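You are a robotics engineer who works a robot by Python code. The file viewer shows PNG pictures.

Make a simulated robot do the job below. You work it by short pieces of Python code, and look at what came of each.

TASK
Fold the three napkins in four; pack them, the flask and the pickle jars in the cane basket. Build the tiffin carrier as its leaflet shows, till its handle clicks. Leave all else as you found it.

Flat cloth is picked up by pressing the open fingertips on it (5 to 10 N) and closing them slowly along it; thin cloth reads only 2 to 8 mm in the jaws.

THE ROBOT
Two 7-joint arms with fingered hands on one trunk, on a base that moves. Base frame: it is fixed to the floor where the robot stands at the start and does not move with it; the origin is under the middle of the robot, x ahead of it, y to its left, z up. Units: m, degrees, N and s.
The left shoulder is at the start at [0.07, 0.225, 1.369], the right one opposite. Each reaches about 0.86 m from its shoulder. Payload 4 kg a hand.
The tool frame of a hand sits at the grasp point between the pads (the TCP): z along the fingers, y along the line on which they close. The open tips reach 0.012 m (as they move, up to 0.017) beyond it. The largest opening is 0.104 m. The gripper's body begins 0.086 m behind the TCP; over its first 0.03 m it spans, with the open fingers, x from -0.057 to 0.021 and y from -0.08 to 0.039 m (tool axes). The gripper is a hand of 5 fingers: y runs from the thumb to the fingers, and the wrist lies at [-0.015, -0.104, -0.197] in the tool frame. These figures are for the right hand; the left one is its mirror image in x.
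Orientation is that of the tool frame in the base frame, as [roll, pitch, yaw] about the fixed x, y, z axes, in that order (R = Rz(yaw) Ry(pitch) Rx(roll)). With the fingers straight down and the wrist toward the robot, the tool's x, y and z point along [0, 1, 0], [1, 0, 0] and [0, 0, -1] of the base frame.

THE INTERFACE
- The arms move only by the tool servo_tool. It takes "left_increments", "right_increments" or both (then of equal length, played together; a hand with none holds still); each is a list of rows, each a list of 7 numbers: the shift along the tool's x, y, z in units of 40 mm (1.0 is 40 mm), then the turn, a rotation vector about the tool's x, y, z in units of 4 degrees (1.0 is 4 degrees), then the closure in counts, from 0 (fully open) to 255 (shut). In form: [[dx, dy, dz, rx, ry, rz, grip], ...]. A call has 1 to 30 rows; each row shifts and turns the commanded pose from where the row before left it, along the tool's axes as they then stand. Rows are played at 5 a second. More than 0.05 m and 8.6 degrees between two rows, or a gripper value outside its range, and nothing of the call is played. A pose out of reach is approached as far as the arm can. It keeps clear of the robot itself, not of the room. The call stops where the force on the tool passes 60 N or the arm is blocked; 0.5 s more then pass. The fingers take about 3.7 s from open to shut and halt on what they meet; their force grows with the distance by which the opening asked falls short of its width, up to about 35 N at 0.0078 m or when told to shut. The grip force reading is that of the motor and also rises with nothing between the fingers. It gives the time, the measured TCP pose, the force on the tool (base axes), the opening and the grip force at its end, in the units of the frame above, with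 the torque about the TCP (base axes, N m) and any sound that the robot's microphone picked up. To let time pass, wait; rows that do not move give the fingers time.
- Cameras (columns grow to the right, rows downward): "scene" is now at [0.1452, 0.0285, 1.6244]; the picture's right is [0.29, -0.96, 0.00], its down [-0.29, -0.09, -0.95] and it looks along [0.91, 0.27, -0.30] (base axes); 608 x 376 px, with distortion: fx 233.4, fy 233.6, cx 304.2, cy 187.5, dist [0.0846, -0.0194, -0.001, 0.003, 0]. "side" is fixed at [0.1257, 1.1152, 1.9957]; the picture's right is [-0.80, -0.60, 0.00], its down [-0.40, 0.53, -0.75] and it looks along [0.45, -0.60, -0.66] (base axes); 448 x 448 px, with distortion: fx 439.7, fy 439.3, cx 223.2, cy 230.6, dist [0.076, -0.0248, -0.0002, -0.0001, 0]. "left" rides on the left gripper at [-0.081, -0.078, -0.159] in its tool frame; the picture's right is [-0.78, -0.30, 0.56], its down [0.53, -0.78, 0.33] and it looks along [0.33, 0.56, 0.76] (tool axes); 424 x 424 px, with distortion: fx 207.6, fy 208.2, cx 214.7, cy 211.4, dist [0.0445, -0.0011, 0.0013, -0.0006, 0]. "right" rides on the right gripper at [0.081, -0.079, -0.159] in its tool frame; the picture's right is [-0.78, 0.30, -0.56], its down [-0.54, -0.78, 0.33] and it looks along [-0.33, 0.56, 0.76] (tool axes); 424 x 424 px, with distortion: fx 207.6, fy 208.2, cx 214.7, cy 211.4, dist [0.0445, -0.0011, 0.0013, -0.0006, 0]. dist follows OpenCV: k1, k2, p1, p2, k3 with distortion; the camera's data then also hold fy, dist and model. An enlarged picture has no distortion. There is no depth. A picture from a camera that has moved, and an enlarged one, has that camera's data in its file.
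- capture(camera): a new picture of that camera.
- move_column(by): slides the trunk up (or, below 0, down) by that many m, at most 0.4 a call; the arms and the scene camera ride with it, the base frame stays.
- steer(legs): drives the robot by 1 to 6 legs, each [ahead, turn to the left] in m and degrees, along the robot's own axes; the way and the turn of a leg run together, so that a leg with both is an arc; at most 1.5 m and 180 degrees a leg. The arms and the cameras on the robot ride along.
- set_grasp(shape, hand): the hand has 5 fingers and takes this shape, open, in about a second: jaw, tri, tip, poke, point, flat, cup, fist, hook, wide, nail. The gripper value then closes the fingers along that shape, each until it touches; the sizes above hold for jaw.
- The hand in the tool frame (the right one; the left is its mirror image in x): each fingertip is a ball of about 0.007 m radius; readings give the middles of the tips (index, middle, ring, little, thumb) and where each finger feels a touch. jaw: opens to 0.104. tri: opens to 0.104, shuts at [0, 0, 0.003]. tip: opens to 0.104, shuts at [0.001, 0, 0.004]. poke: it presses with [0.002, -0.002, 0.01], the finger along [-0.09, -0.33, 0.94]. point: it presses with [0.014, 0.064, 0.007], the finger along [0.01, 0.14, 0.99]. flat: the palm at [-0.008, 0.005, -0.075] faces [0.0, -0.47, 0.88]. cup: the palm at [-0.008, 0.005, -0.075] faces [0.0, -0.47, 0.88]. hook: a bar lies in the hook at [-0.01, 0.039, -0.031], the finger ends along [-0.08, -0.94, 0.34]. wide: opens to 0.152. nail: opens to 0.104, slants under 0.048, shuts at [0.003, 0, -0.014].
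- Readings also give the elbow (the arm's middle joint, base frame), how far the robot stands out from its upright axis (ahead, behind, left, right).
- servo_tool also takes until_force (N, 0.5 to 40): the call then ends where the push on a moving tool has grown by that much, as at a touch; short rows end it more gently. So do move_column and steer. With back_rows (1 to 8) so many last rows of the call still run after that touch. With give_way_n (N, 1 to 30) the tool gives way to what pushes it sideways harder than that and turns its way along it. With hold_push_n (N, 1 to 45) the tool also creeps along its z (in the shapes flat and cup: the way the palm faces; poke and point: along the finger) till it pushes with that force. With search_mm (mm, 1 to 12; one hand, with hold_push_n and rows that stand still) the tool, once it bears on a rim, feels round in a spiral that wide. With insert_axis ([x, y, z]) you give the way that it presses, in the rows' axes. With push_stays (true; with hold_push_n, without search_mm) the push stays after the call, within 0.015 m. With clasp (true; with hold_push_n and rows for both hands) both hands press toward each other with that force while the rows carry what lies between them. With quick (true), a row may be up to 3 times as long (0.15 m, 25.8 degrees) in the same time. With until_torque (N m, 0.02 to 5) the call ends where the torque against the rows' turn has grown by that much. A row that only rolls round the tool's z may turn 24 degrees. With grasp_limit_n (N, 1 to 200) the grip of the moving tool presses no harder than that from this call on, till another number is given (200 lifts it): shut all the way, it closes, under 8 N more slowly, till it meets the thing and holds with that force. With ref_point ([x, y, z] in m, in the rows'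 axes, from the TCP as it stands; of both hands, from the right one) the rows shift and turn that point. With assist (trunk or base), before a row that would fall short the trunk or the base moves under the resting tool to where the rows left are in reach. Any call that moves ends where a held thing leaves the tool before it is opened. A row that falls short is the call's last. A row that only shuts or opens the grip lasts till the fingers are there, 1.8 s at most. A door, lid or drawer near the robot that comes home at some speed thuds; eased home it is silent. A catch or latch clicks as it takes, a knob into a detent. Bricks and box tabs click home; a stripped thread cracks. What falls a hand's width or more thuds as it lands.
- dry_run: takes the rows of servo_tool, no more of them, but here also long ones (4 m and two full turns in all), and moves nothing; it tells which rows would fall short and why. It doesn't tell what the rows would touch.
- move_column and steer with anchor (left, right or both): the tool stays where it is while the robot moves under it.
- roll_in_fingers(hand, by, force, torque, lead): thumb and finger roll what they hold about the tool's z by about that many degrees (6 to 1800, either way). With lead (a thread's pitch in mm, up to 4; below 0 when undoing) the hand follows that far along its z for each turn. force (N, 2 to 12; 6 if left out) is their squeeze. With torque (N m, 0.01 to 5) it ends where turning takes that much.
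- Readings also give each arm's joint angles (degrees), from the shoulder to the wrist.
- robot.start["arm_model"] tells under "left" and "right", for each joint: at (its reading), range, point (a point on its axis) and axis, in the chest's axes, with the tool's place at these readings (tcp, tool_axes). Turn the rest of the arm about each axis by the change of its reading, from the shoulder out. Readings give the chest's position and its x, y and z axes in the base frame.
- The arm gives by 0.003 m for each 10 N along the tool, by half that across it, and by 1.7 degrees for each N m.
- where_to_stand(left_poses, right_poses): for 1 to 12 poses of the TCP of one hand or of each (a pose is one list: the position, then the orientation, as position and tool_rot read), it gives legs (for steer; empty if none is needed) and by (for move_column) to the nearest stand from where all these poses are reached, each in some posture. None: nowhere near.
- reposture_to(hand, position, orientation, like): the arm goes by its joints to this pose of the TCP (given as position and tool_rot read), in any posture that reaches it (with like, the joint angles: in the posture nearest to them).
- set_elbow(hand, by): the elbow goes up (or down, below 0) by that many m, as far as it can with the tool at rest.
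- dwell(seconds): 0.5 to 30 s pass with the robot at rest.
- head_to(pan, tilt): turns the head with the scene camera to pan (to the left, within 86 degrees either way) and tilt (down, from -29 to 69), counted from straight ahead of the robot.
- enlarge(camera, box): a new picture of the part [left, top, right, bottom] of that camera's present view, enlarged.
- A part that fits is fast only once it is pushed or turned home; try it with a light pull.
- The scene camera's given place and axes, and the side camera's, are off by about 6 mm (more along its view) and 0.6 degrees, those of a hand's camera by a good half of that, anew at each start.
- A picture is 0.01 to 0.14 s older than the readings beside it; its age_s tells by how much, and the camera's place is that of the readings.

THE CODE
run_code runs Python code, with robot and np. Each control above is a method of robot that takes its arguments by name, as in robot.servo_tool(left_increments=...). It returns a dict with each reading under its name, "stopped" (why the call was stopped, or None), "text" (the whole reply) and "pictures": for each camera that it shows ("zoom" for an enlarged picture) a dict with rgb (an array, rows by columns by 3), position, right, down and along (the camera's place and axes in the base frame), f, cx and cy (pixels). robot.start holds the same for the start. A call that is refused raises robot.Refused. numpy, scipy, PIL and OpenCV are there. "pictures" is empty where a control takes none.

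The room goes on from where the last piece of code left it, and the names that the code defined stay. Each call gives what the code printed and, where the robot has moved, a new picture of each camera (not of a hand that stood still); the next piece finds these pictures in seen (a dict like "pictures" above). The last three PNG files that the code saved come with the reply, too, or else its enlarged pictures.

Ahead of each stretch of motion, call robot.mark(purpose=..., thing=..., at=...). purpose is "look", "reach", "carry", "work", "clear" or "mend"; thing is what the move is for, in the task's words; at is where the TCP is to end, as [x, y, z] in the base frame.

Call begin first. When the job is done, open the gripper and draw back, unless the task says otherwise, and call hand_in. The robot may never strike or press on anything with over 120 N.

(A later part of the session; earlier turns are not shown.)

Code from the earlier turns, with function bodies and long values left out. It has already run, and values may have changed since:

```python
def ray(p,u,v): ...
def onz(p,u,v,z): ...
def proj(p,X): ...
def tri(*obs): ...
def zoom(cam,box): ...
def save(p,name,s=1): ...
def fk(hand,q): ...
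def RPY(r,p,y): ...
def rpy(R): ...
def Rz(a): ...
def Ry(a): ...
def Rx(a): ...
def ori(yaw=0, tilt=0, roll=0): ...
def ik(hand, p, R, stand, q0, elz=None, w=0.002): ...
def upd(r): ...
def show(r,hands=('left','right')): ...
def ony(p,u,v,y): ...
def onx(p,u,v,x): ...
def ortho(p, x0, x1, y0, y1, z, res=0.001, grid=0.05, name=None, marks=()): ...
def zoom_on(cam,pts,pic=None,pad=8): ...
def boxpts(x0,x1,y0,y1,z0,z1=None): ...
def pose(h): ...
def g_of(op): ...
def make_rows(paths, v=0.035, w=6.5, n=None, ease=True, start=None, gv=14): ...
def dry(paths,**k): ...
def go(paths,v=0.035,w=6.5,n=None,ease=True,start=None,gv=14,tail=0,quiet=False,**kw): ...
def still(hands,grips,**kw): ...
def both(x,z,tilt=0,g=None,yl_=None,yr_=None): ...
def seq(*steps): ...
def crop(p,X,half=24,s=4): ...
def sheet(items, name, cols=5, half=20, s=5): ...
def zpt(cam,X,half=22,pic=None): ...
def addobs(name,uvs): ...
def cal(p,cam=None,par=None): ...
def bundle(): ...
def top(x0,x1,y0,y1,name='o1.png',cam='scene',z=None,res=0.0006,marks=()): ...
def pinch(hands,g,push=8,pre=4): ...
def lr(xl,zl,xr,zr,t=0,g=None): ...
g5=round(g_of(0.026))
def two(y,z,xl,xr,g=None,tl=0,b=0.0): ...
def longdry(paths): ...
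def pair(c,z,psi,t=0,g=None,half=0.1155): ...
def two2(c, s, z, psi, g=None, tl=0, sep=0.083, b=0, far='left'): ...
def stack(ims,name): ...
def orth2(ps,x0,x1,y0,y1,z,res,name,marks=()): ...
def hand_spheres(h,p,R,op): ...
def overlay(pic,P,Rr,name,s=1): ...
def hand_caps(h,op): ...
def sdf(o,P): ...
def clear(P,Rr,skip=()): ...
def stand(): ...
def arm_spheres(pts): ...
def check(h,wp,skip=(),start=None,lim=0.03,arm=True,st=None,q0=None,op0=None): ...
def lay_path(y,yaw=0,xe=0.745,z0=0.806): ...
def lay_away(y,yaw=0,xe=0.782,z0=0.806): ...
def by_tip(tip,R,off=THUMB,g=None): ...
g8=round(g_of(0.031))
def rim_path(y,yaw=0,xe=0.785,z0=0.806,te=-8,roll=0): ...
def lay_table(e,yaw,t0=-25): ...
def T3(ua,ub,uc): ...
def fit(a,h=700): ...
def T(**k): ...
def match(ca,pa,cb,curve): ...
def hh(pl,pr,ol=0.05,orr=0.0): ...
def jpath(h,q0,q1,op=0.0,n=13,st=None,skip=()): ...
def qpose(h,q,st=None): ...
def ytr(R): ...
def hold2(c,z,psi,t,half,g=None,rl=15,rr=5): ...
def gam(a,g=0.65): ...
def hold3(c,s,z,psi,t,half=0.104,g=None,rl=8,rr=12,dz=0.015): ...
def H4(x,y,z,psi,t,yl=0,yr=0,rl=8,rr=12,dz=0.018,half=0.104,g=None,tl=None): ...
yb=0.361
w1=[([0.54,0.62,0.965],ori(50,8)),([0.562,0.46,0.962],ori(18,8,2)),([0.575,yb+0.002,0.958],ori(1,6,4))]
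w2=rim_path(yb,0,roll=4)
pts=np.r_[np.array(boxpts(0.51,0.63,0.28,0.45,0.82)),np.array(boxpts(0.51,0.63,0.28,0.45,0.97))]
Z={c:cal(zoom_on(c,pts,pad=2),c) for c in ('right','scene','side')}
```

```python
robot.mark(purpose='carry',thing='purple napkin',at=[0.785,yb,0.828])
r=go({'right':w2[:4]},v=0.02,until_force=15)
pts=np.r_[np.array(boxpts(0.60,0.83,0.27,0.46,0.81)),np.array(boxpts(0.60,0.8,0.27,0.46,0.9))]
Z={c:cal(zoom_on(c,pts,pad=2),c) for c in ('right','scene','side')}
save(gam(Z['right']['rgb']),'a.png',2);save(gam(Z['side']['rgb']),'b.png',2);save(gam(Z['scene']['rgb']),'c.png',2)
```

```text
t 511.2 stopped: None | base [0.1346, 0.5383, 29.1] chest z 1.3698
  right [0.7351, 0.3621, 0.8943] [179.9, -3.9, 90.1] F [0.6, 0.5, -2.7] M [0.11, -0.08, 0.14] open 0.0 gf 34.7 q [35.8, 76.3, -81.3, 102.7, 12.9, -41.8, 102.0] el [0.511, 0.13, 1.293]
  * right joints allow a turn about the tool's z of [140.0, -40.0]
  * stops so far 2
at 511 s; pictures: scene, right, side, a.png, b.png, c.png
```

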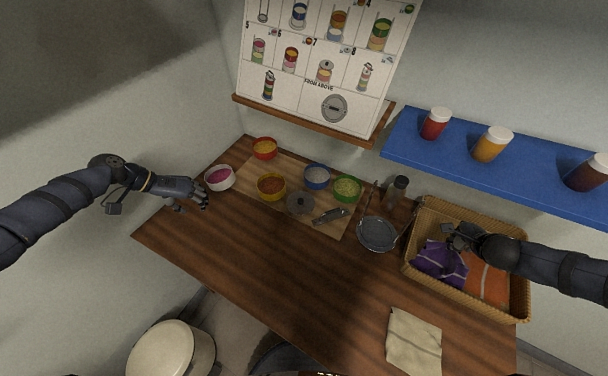

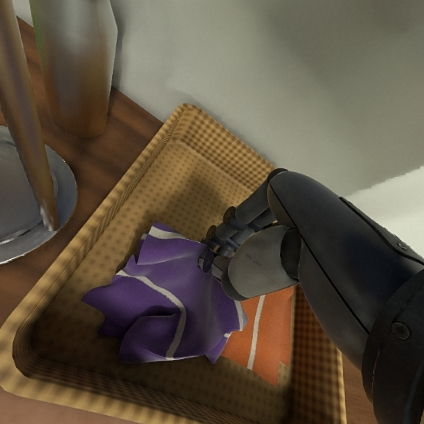

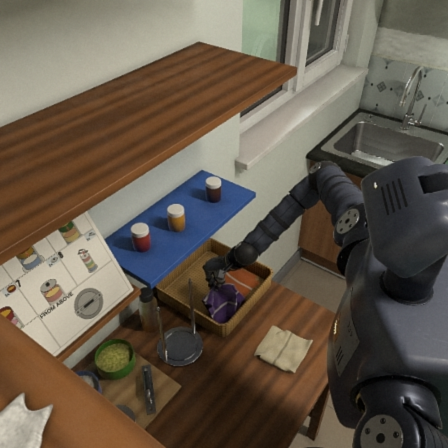

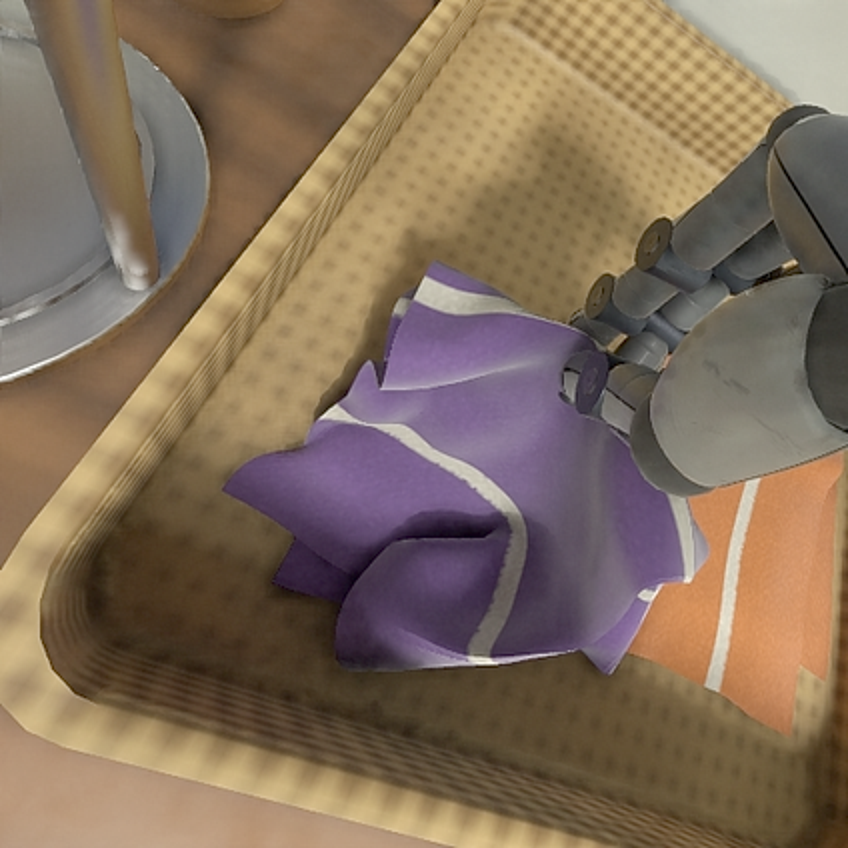

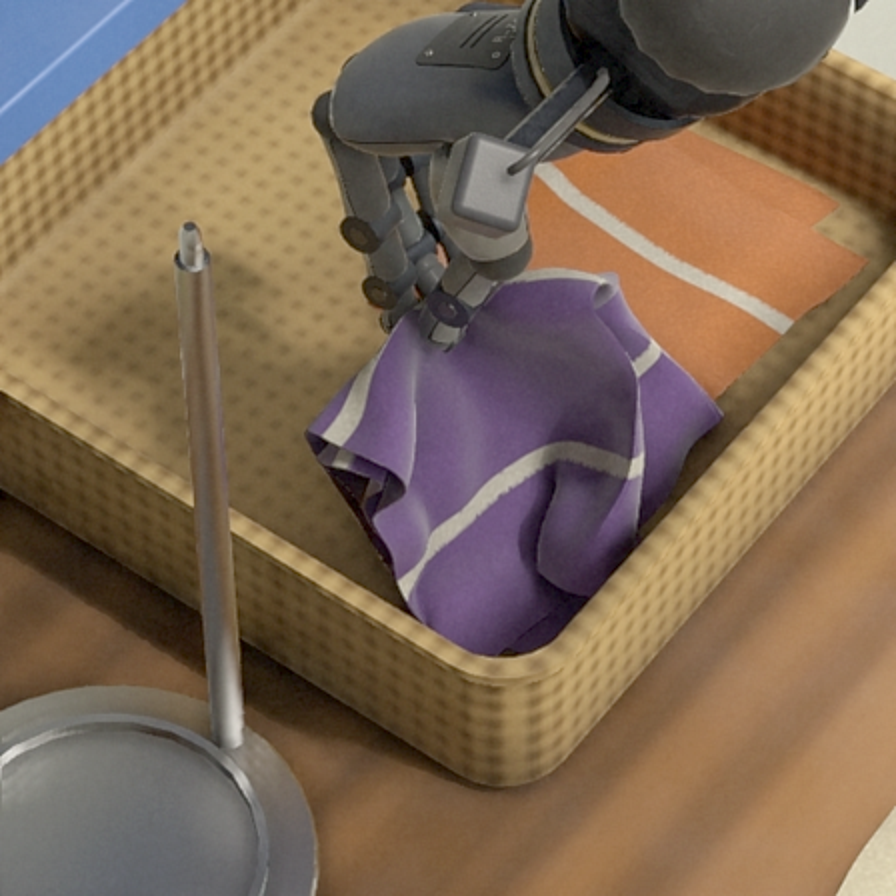

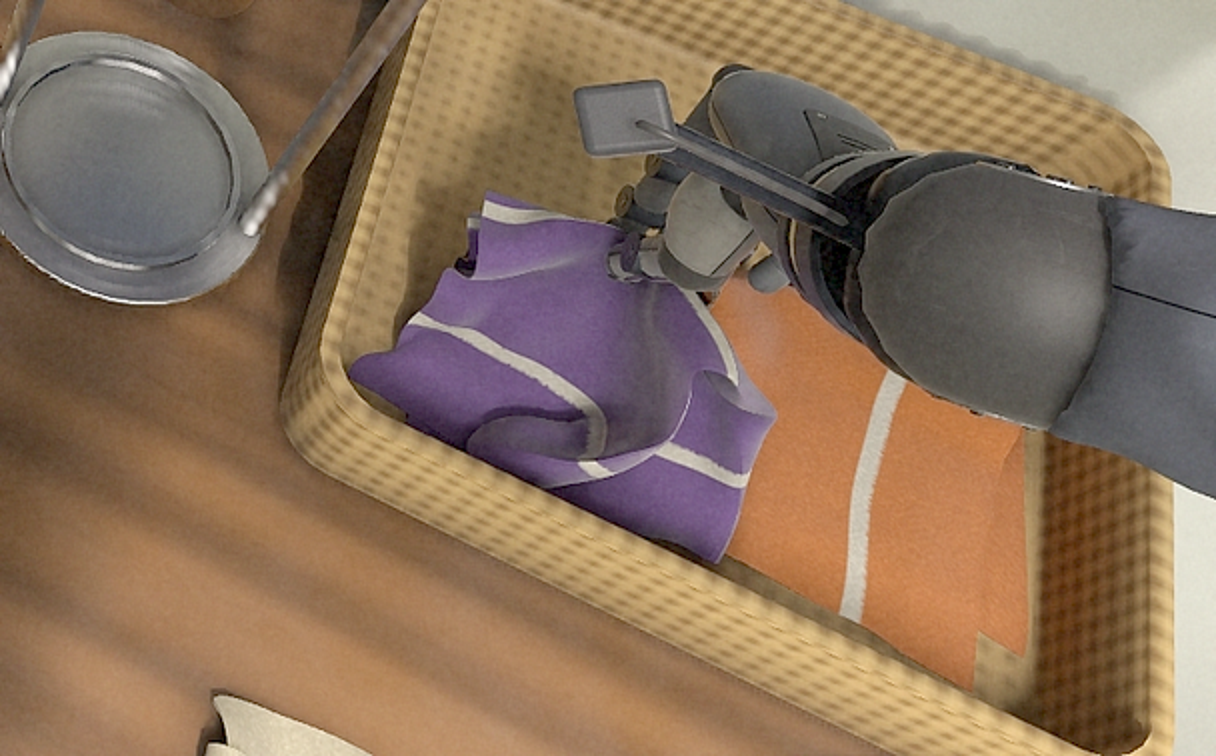

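```python
w3=[([0.752,0.360,0.885],ori(18,-2,2)),([0.772,0.358,0.862],ori(30,-5,0))]
check('right',w3,lim=0.035,skip=('table',));r=dry({'right':w3},v=0.015)
if 'every row' in r['text']:
    r=go({'right':w3},v=0.015,w=5)
    Z={c:cal(zoom_on(c,pts,pad=2),c) for c in ('right','scene','side')}
    save(gam(Z['right']['rgb']),'a.png',2);save(gam(Z['side']['rgb']),'b.png',2);save(gam(Z['scene']['rgb']),'c.png',2)
```

```text
{'arm:blue': (0.013, [0.772, 0.358, 0.862])} ik miss 0.0 q [  54.   71. -101.   83.   48.  -16.   46.]
7 rows: every row is in reach
right fingertips at the last pose, as now bent (base frame): [[0.771, 0.364, 0.858], [0.777, 0.348, 0.859], [0.786, 0.335, 0.861], [0.796, 0.322, 0.874], [0.76, 0.355, 0.862]]
t 513.3 stopped: None | base [0.1346, 0.5383, 29.1] chest z 1.3698
  right [0.7718, 0.3584, 0.8617] [-174.8, -0.3, 120.0] F [-1.9, 1.4, 0.3] M [-0.41, -0.16, 0.04] open 0.0 gf 35.5 q [52.2, 70.7, -98.5, 82.7, 50.0, -16.2, 43.8] el [0.54, 0.159, 1.289]
  * right joints allow a turn about the tool's z of [170.0, 0.0]
  * stops so far 2
at 513 s; pictures: scene, right, side, a.png, b.png, c.png
```

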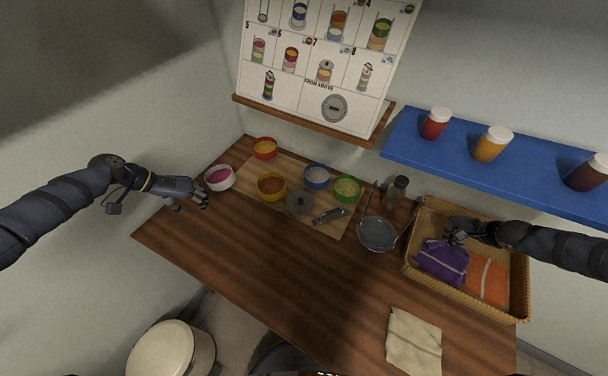

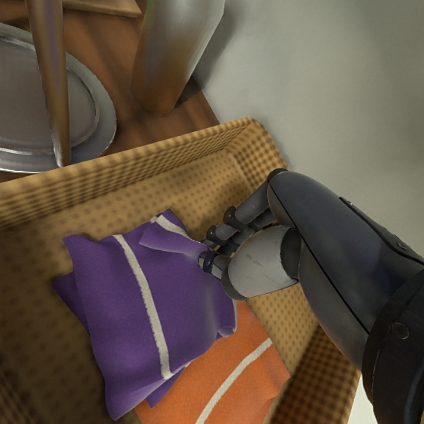

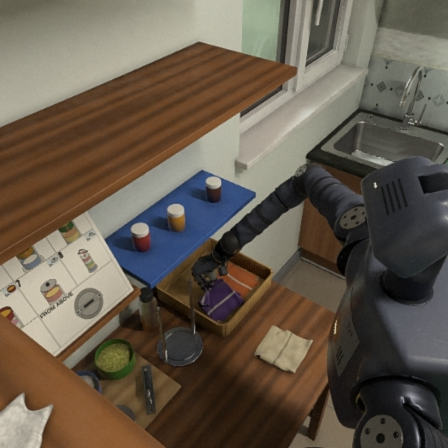

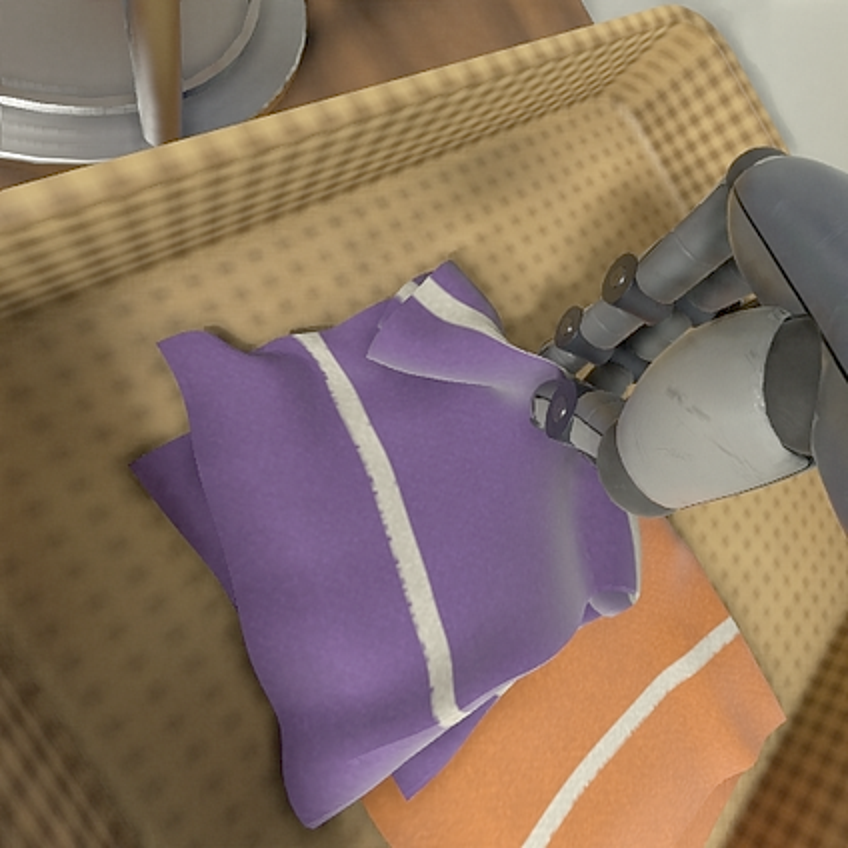

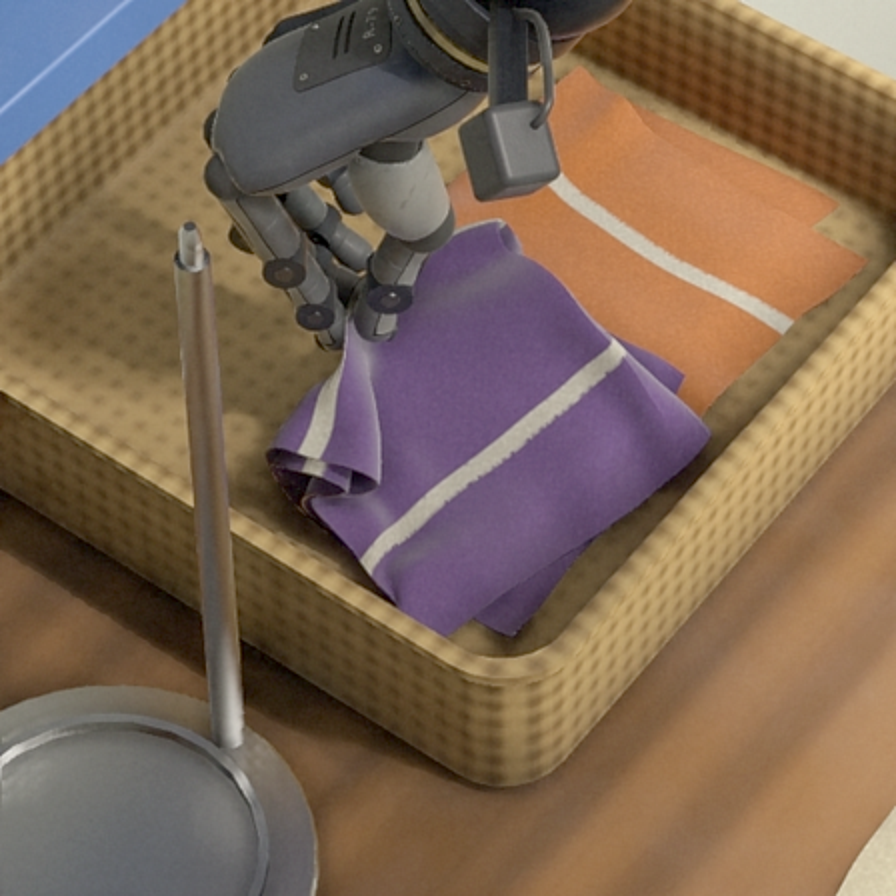

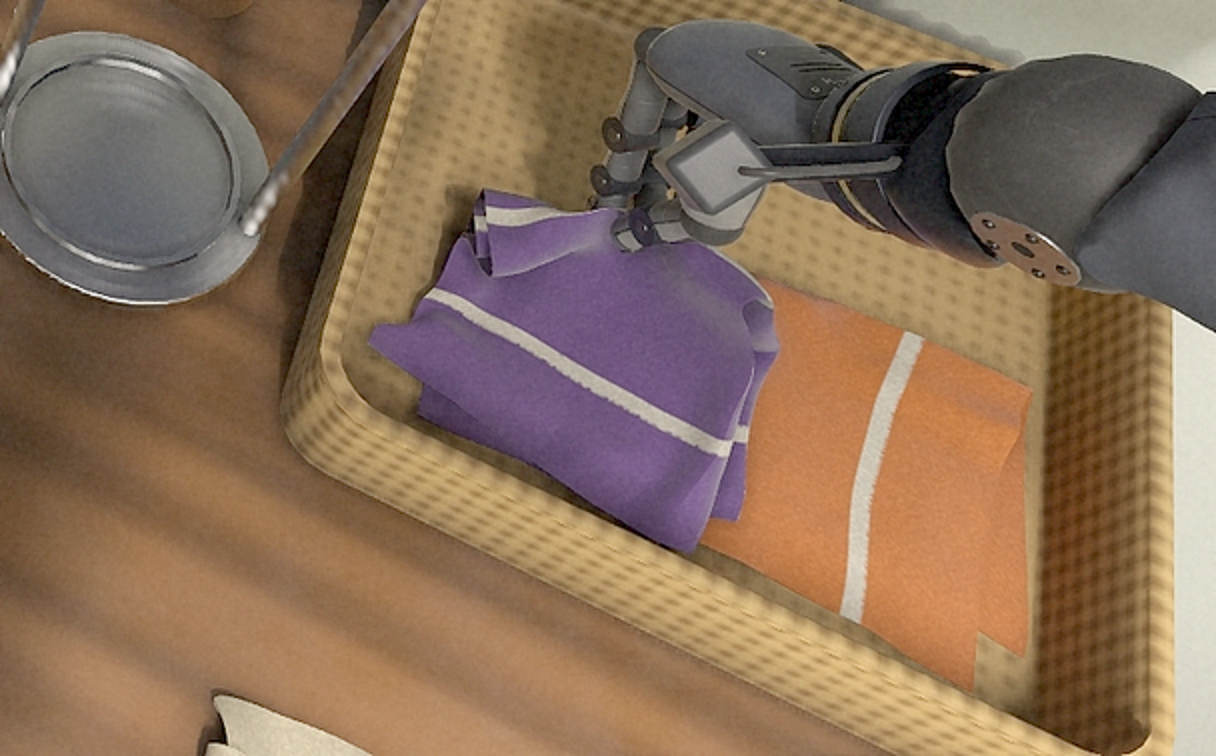

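```python
w3=[([0.781,0.359,0.845],ori(12,-5,2)),([0.789,0.360,0.829],ori(-4,-7,3))]
check('right',w3,lim=0.035,skip=('table',));r=dry({'right':w3},v=0.012,w=5)
if 'every row' in r['text']:
    r=go({'right':w3},v=0.012,w=5)
    Z={c:cal(zoom_on(c,pts,pad=2),c) for c in ('right','scene','side')}
    save(gam(Z['right']['rgb']),'a.png',2);save(gam(Z['side']['rgb']),'b.png',2);save(gam(Z['scene']['rgb']),'c.png',2)
```

```text
{'bkfloor': (0.011, [0.789, 0.36, 0.829]), 'rodR': (0.028, [0.789, 0.36, 0.829]), 'arm:blue': (0.015, [0.773, 0.358, 0.86])} ik miss 0.0 q [ 41.  63. -83.  77.  33. -34.  84.]
9 rows: every row is in reach
right fingertips at the last pose, as now bent (base frame): [[0.791, 0.366, 0.826], [0.787, 0.349, 0.826], [0.788, 0.333, 0.827], [0.789, 0.316, 0.839], [0.778, 0.364, 0.83]]
t 515.5 stopped: None | base [0.1346, 0.5383, 29.1] chest z 1.3702
  right [0.7888, 0.3593, 0.8291] [-173.3, -3.1, 85.9] F [-0.6, 1.1, -0.5] M [-0.18, 0.04, 0.17] open 0.0 gf 35.3 q [40.4, 63.3, -83.5, 77.7, 32.4, -34.0, 85.4] el [0.54, 0.181, 1.245]
  * right joints allow a turn about the tool's z of [110.0, -20.0]
  * stops so far 2
at 516 s; pictures: scene, right, side, a.png, b.png, c.png
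```

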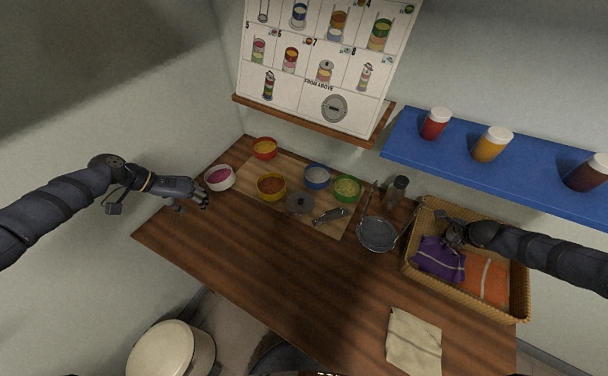

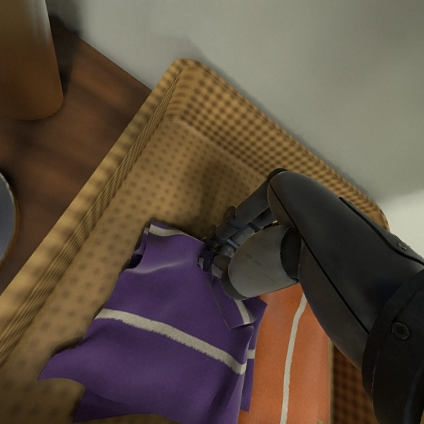

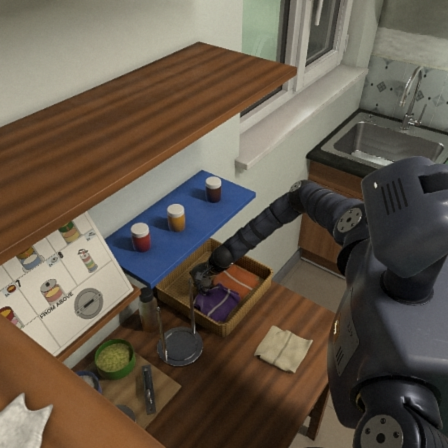

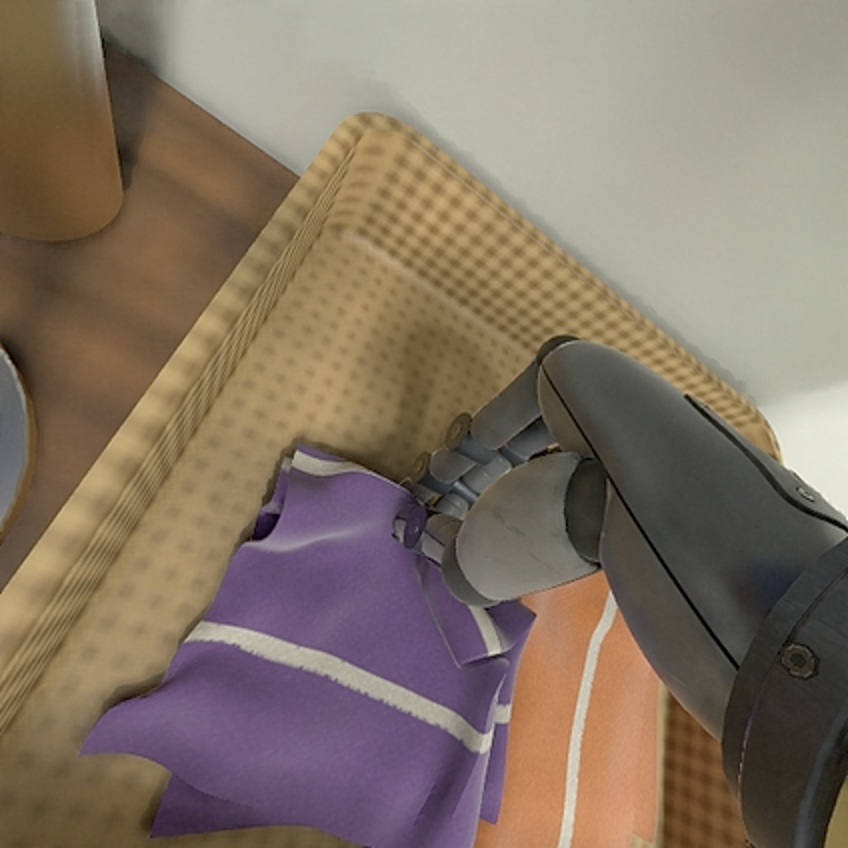

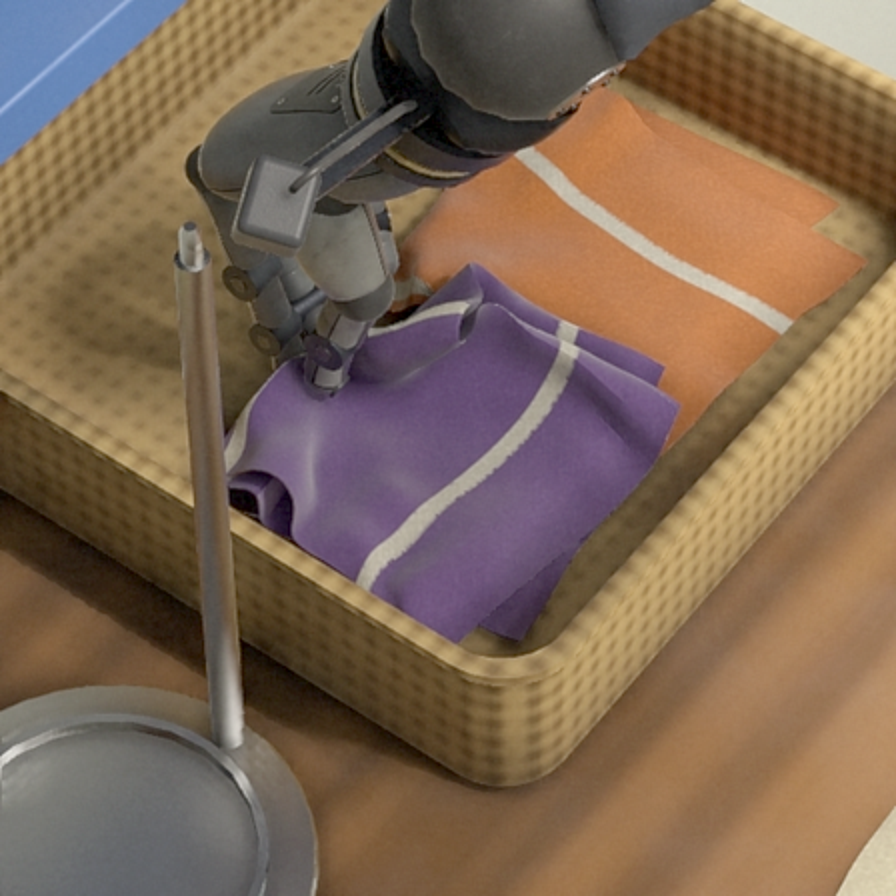

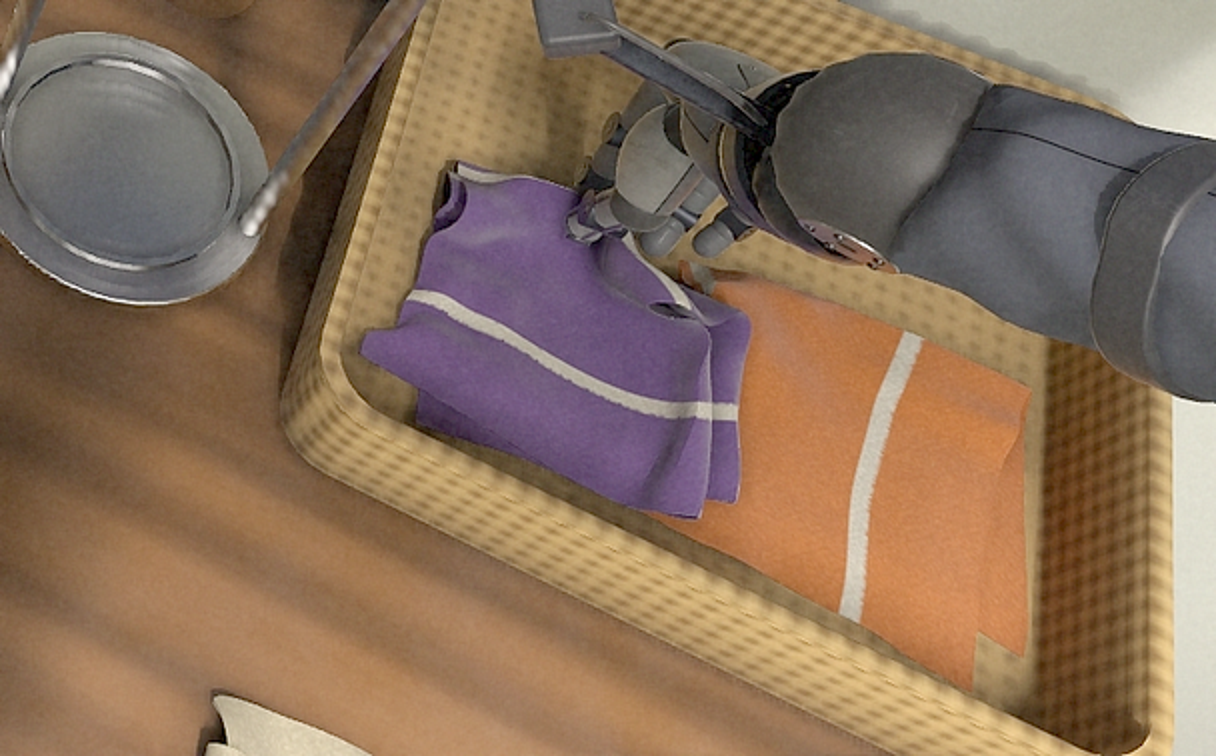

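```python
w3=[([0.792,0.360,0.829],ori(10,-7,3)),([0.797,0.360,0.831],ori(10,-7,3),g5),([0.798,0.360,0.86],ori(8,-4,3),g8),([0.76,0.365,0.905],ori(10,2,2),g8),([0.64,0.40,0.925],ori(35,4),g8),([0.55,0.50,0.92],ori(70,2),g8)]
check('right',w3,lim=0.035,skip=('table',));r=dry({'right':w3},v=0.03)
if 'every row' in r['text']:
    robot.mark(purpose='clear',thing='purple napkin',at=w3[-1][0])
    go({'right':w3[:2]},v=0.01,w=5,gv=20,quiet=True,ease=False)
    r=go({'right':w3[2:]},v=0.03)
    pz=top(0.62,0.92,0.15,0.47,res=0.0005,z=0.81)
    Z={c:cal(zoom_on(c,pts,pad=2),c) for c in ('side',)};save(gam(Z['side']['rgb']),'b.png',2)
    pz=top(0.34,0.58,0.26,0.50,res=0.0004,name='o2.png')
```

```text
{'blue': (0.028, [0.785, 0.362, 0.887]), 'bkfloor': (0.01, [0.794, 0.36, 0.829]), 'rodR': (0.03, [0.789, 0.359, 0.829]), 'arm:blue': (0.015, [0.798, 0.36, 0.861])} ik miss 0.0 q [ 44.  75. -96. 123.  11. -24.  50.]
22 rows: every row is in reach
right fingertips at the last pose, as now bent (base frame): [[0.546, 0.504, 0.917], [0.561, 0.496, 0.918], [0.576, 0.491, 0.92], [0.591, 0.486, 0.933], [0.544, 0.491, 0.92]]
t 521.0 stopped: None | base [0.1346, 0.5383, 29.1] chest z 1.37
  right [0.5494, 0.499, 0.9209] [177.7, 0.1, 160.5] F [-1.2, 0.2, -0.4] M [0.03, -0.09, 0.05] open 0.0314 gf 0.0 q [41.5, 75.5, -94.1, 123.5, 12.3, -23.6, 47.9] el [0.516, 0.135, 1.293]
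  * right joints allow a turn about the tool's z of [110.0, -10.0]
  * stops so far 2
at 521 s; pictures: scene, right, side, o1.png, b.png, o2.png
```

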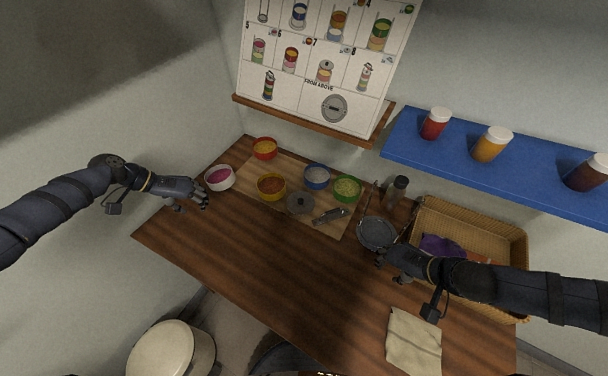

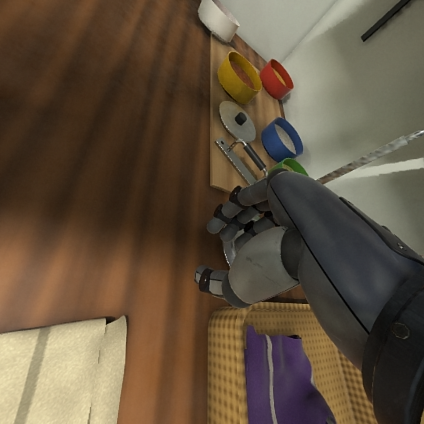

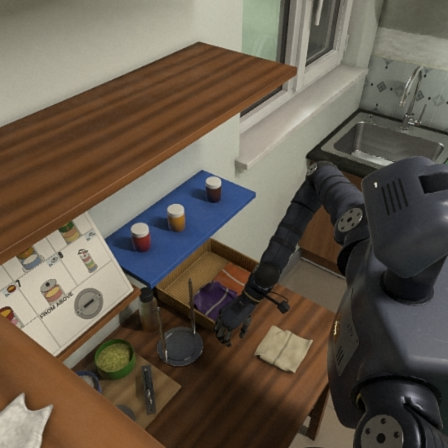

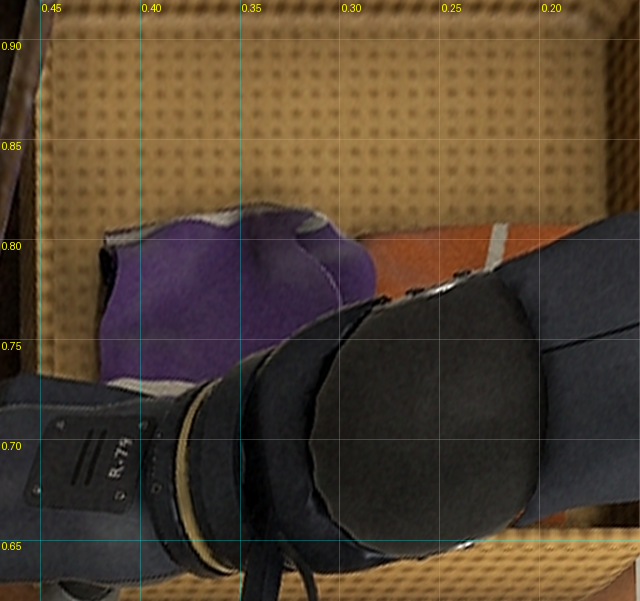

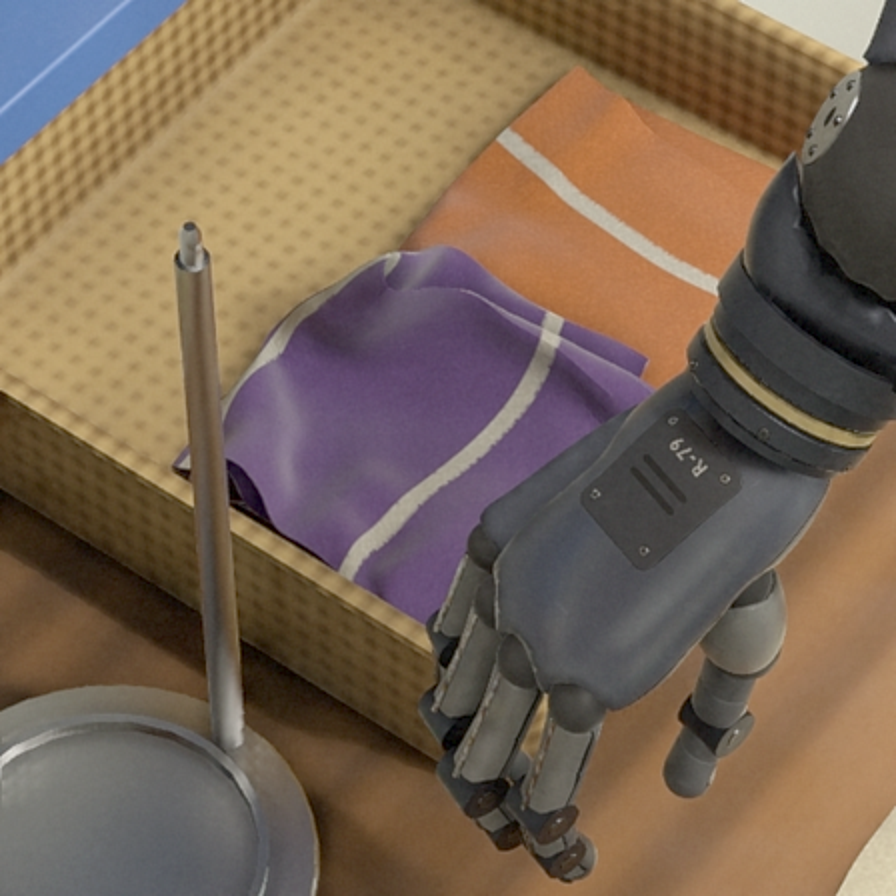

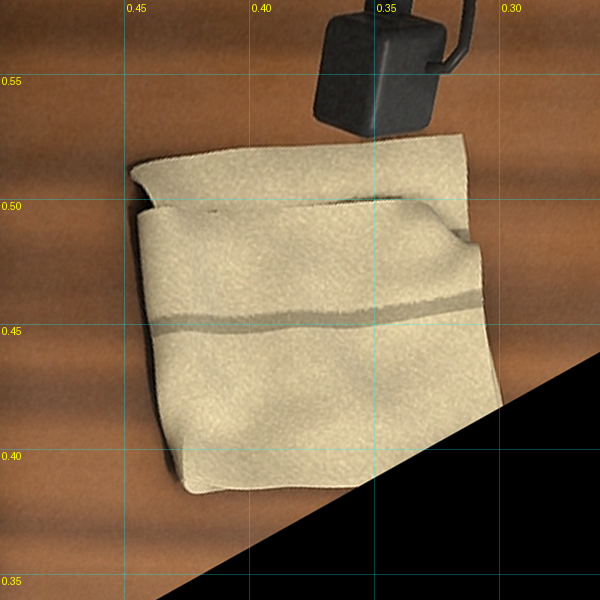

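```python
zr=cal(zoom_on('right',np.array(boxpts(0.38,0.53,0.40,0.47,0.8)),pad=4),'right');ortho(zr,0.36,0.55,0.37,0.49,0.808,res=0.0003,name='c.png')
Rp=ori(98,-0.5,0);cP=[0.449,0.4265]
wr=[([0.475,0.445,0.865],ori(92,0),g8),([cP[0],cP[1],0.832],Rp,g8)]
check('right',wr,lim=0.04);r=dry({'right':wr+[([*cP,0.812],Rp)]},v=0.03)
w1=[([0.449,0.425,0.93],Rp),([0.47,0.40,0.962],ori(85,3)),([0.54,0.30,0.965],ori(35,8,2)),([0.575,0.25,0.96],ori(8,6,4))]
r=longdry({'right':wr+w1+rim_path(0.248,8,roll=4,z0=0.818)})
```

```text
{'table': (0.021, [0.449, 0.426, 0.832])} ik miss 0.0 q [  35.   73. -107.  113.    4.   -6.   28.]
8 rows: every row is in reach
right fingertips at the last pose, as now bent (base frame): [[0.44, 0.449, 0.808], [0.457, 0.451, 0.808], [0.473, 0.454, 0.812], [0.488, 0.458, 0.824], [0.452, 0.404, 0.809]]
['every row is in reach']
at 521 s; pictures: scene, side, c.png
```

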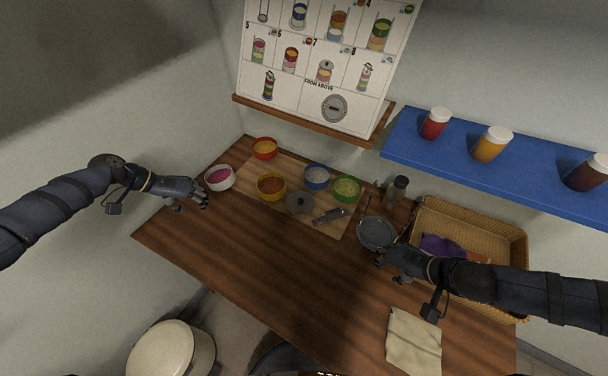

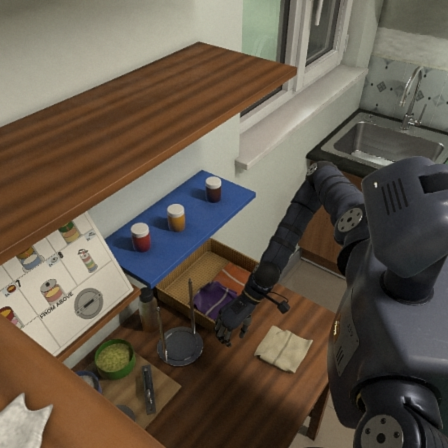

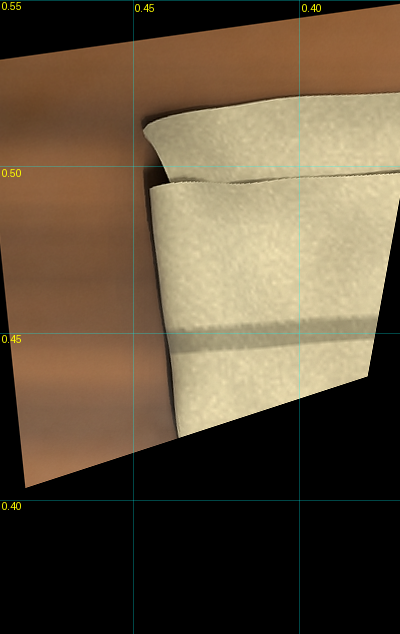

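```python
cP=[0.449,0.4275]
wr=[([0.475,0.445,0.865],ori(92,0),g8),([cP[0],cP[1],0.835],Rp,g8),([cP[0],cP[1],0.822],Rp,g8)]
robot.mark(purpose='reach',thing='cream napkin',at=[*cP,0.812])
go({'right':wr},v=0.03,quiet=True)
r=pinch('right',g8,push=10)
pts=np.r_[np.array(boxpts(0.37,0.54,0.29,0.46,0.8)),np.array(boxpts(0.38,0.52,0.38,0.46,0.87))]
Z={c:cal(zoom_on(c,pts,pad=2),c) for c in ('right','side','scene')}
save(gam(Z['right']['rgb'],0.9),'a.png',2);save(gam(Z['side']['rgb'],0.9),'b.png',2);save(gam(Z['scene']['rgb'],0.9),'c.png',2)
```

```text
touch [([0.4476, 0.4285, 0.8126], [-0.8, -0.6, 13.0])]
t 526.8 stopped: None | base [0.1346, 0.5383, 29.1] chest z 1.3701
  right [0.4476, 0.4284, 0.8119] [-179.4, 0.0, -172.3] F [0.2, 0.2, 10.7] M [-0.25, 0.04, 0.1] open 0.0 gf 34.9 q [28.8, 70.4, -101.3, 109.6, 4.2, -5.2, 26.7] el [0.505, 0.14, 1.255]
  * left_mean force [0.82, 1.31, 0.33]
  * right_mean force [0.14, 0.5, 9.02]
  * right_touch [None, [-0.0066, -0.0011, 0.0114], None, None, None]
  * right joints allow a turn about the tool's z of [0.0, -240.0]
  * stops so far 2
[[[0.0061, 0.0007, 0.0031], [-0.0111, -0.0001, 0.0036], [-0.0281, 0.0002, 0.0005], [-0.0435, 0.0023, -0.0125], [0.0011, -0.0129, 0.0022]]]
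at 527 s; pictures: scene, right, side, a.png, b.png, c.png
```

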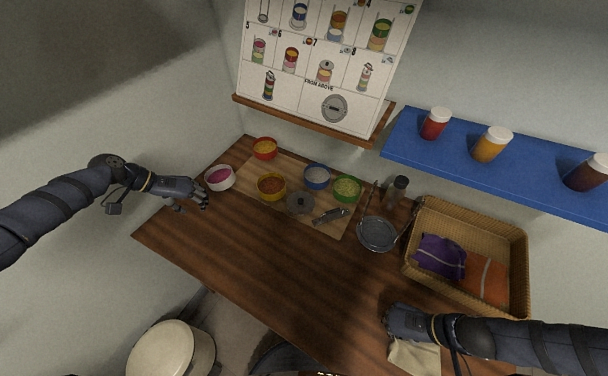

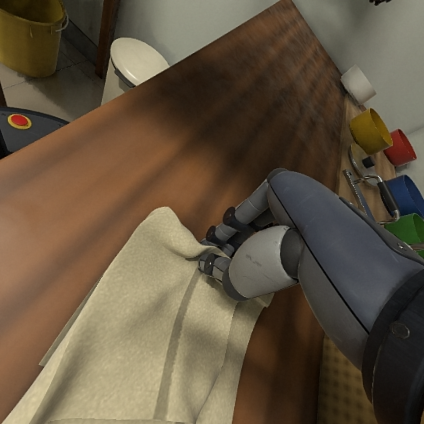

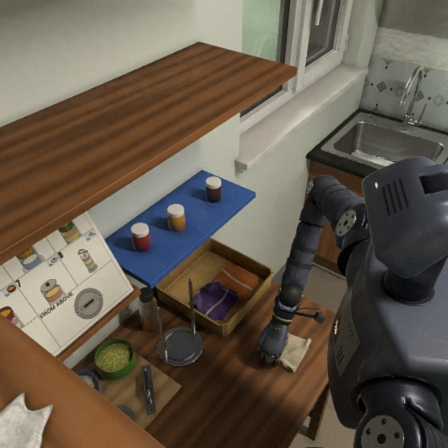

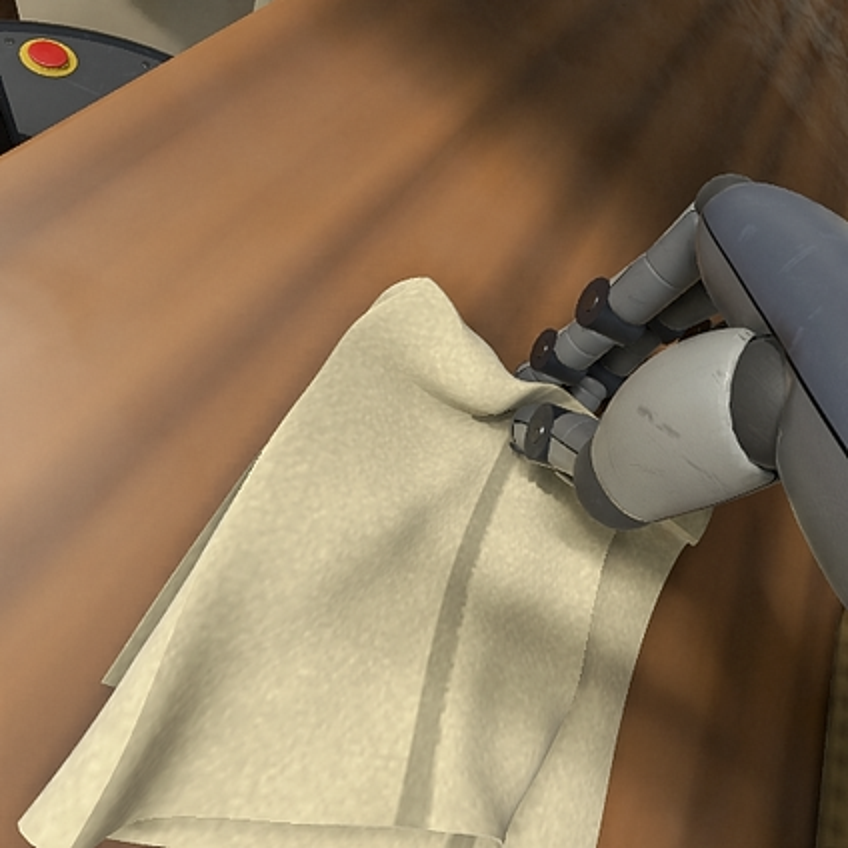

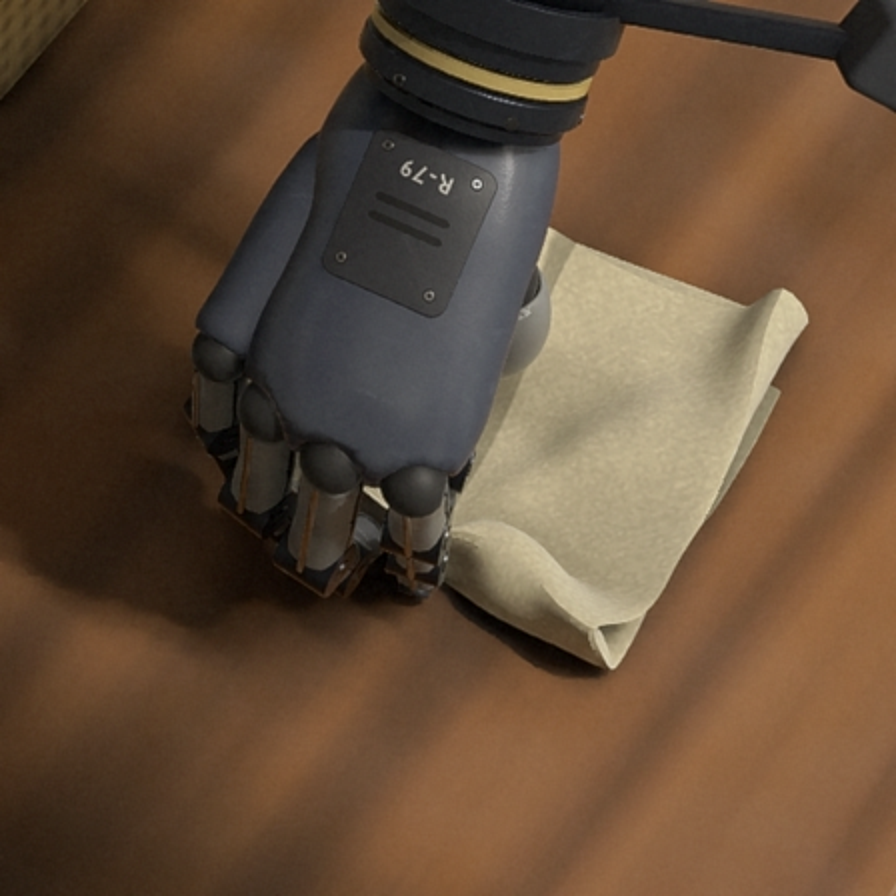

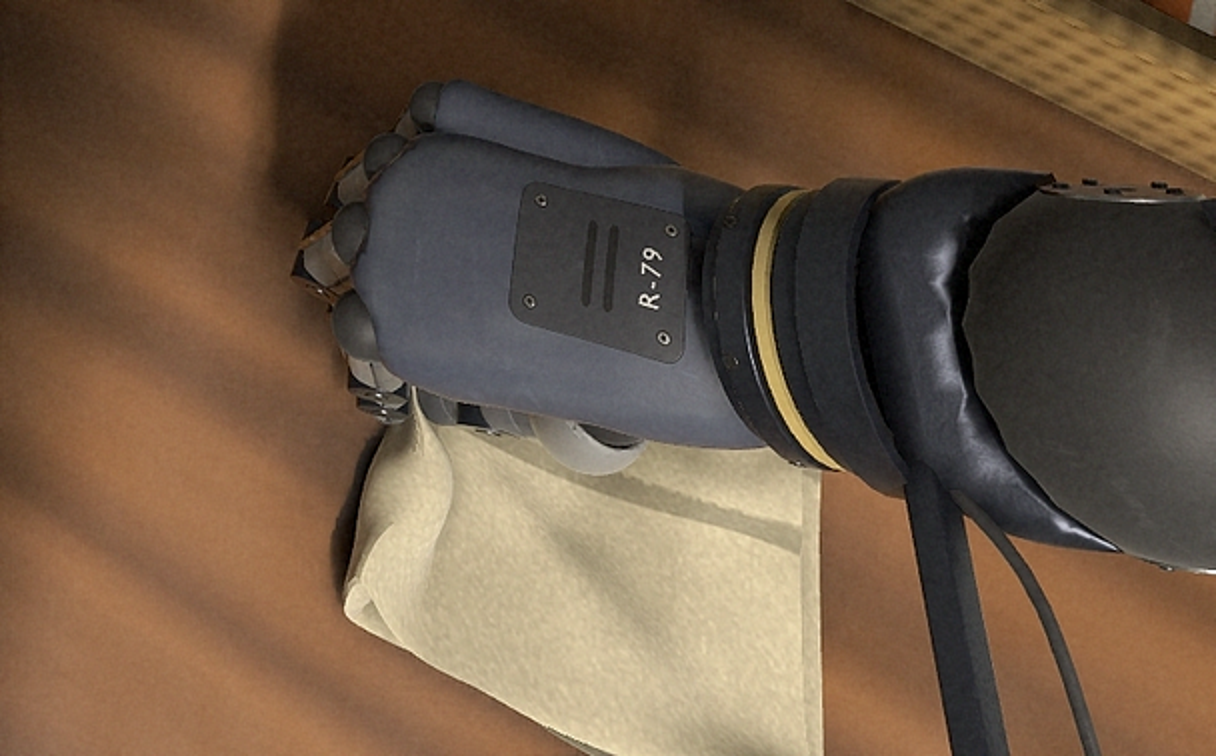

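```python
pr,Rr_=pose('right')
robot.mark(purpose='carry',thing='cream napkin',at=[0.785,0.248,0.84])
r=go({'right':[([0.449,0.42,0.885],Rr_)]},v=0.018);print(r['right_fingertips'])
Z={c:cal(zoom_on(c,pts,pad=2),c) for c in ('right','side','scene')}
save(gam(Z['right']['rgb'],0.9),'a.png',2);save(gam(Z['side']['rgb'],0.9),'b.png',2);save(gam(Z['scene']['rgb'],0.9),'c.png',2)
```

```text
t 528.6 stopped: None | base [0.1346, 0.5383, 29.1] chest z 1.37
  right [0.4501, 0.4192, 0.8808] [-179.5, 0.0, -172.3] F [-2.1, 1.0, -1.6] M [-0.07, -0.18, 0.1] open 0.0 gf 34.7 q [50.9, 80.2, -120.3, 122.4, 15.9, -7.3, 17.7] el [0.506, 0.12, 1.316]
  * right joints allow a turn about the tool's z of [0.0, 0.0]
  * stops so far 2
[[0.0068, 0.0018, 0.004], [-0.0128, 0.0012, 0.0052], [-0.0281, 0.0002, 0.0005], [-0.0435, 0.0023, -0.0125], [0.0012, -0.0122, 0.0025]]
at 529 s; pictures: scene, right, side, a.png, b.png, c.png
```

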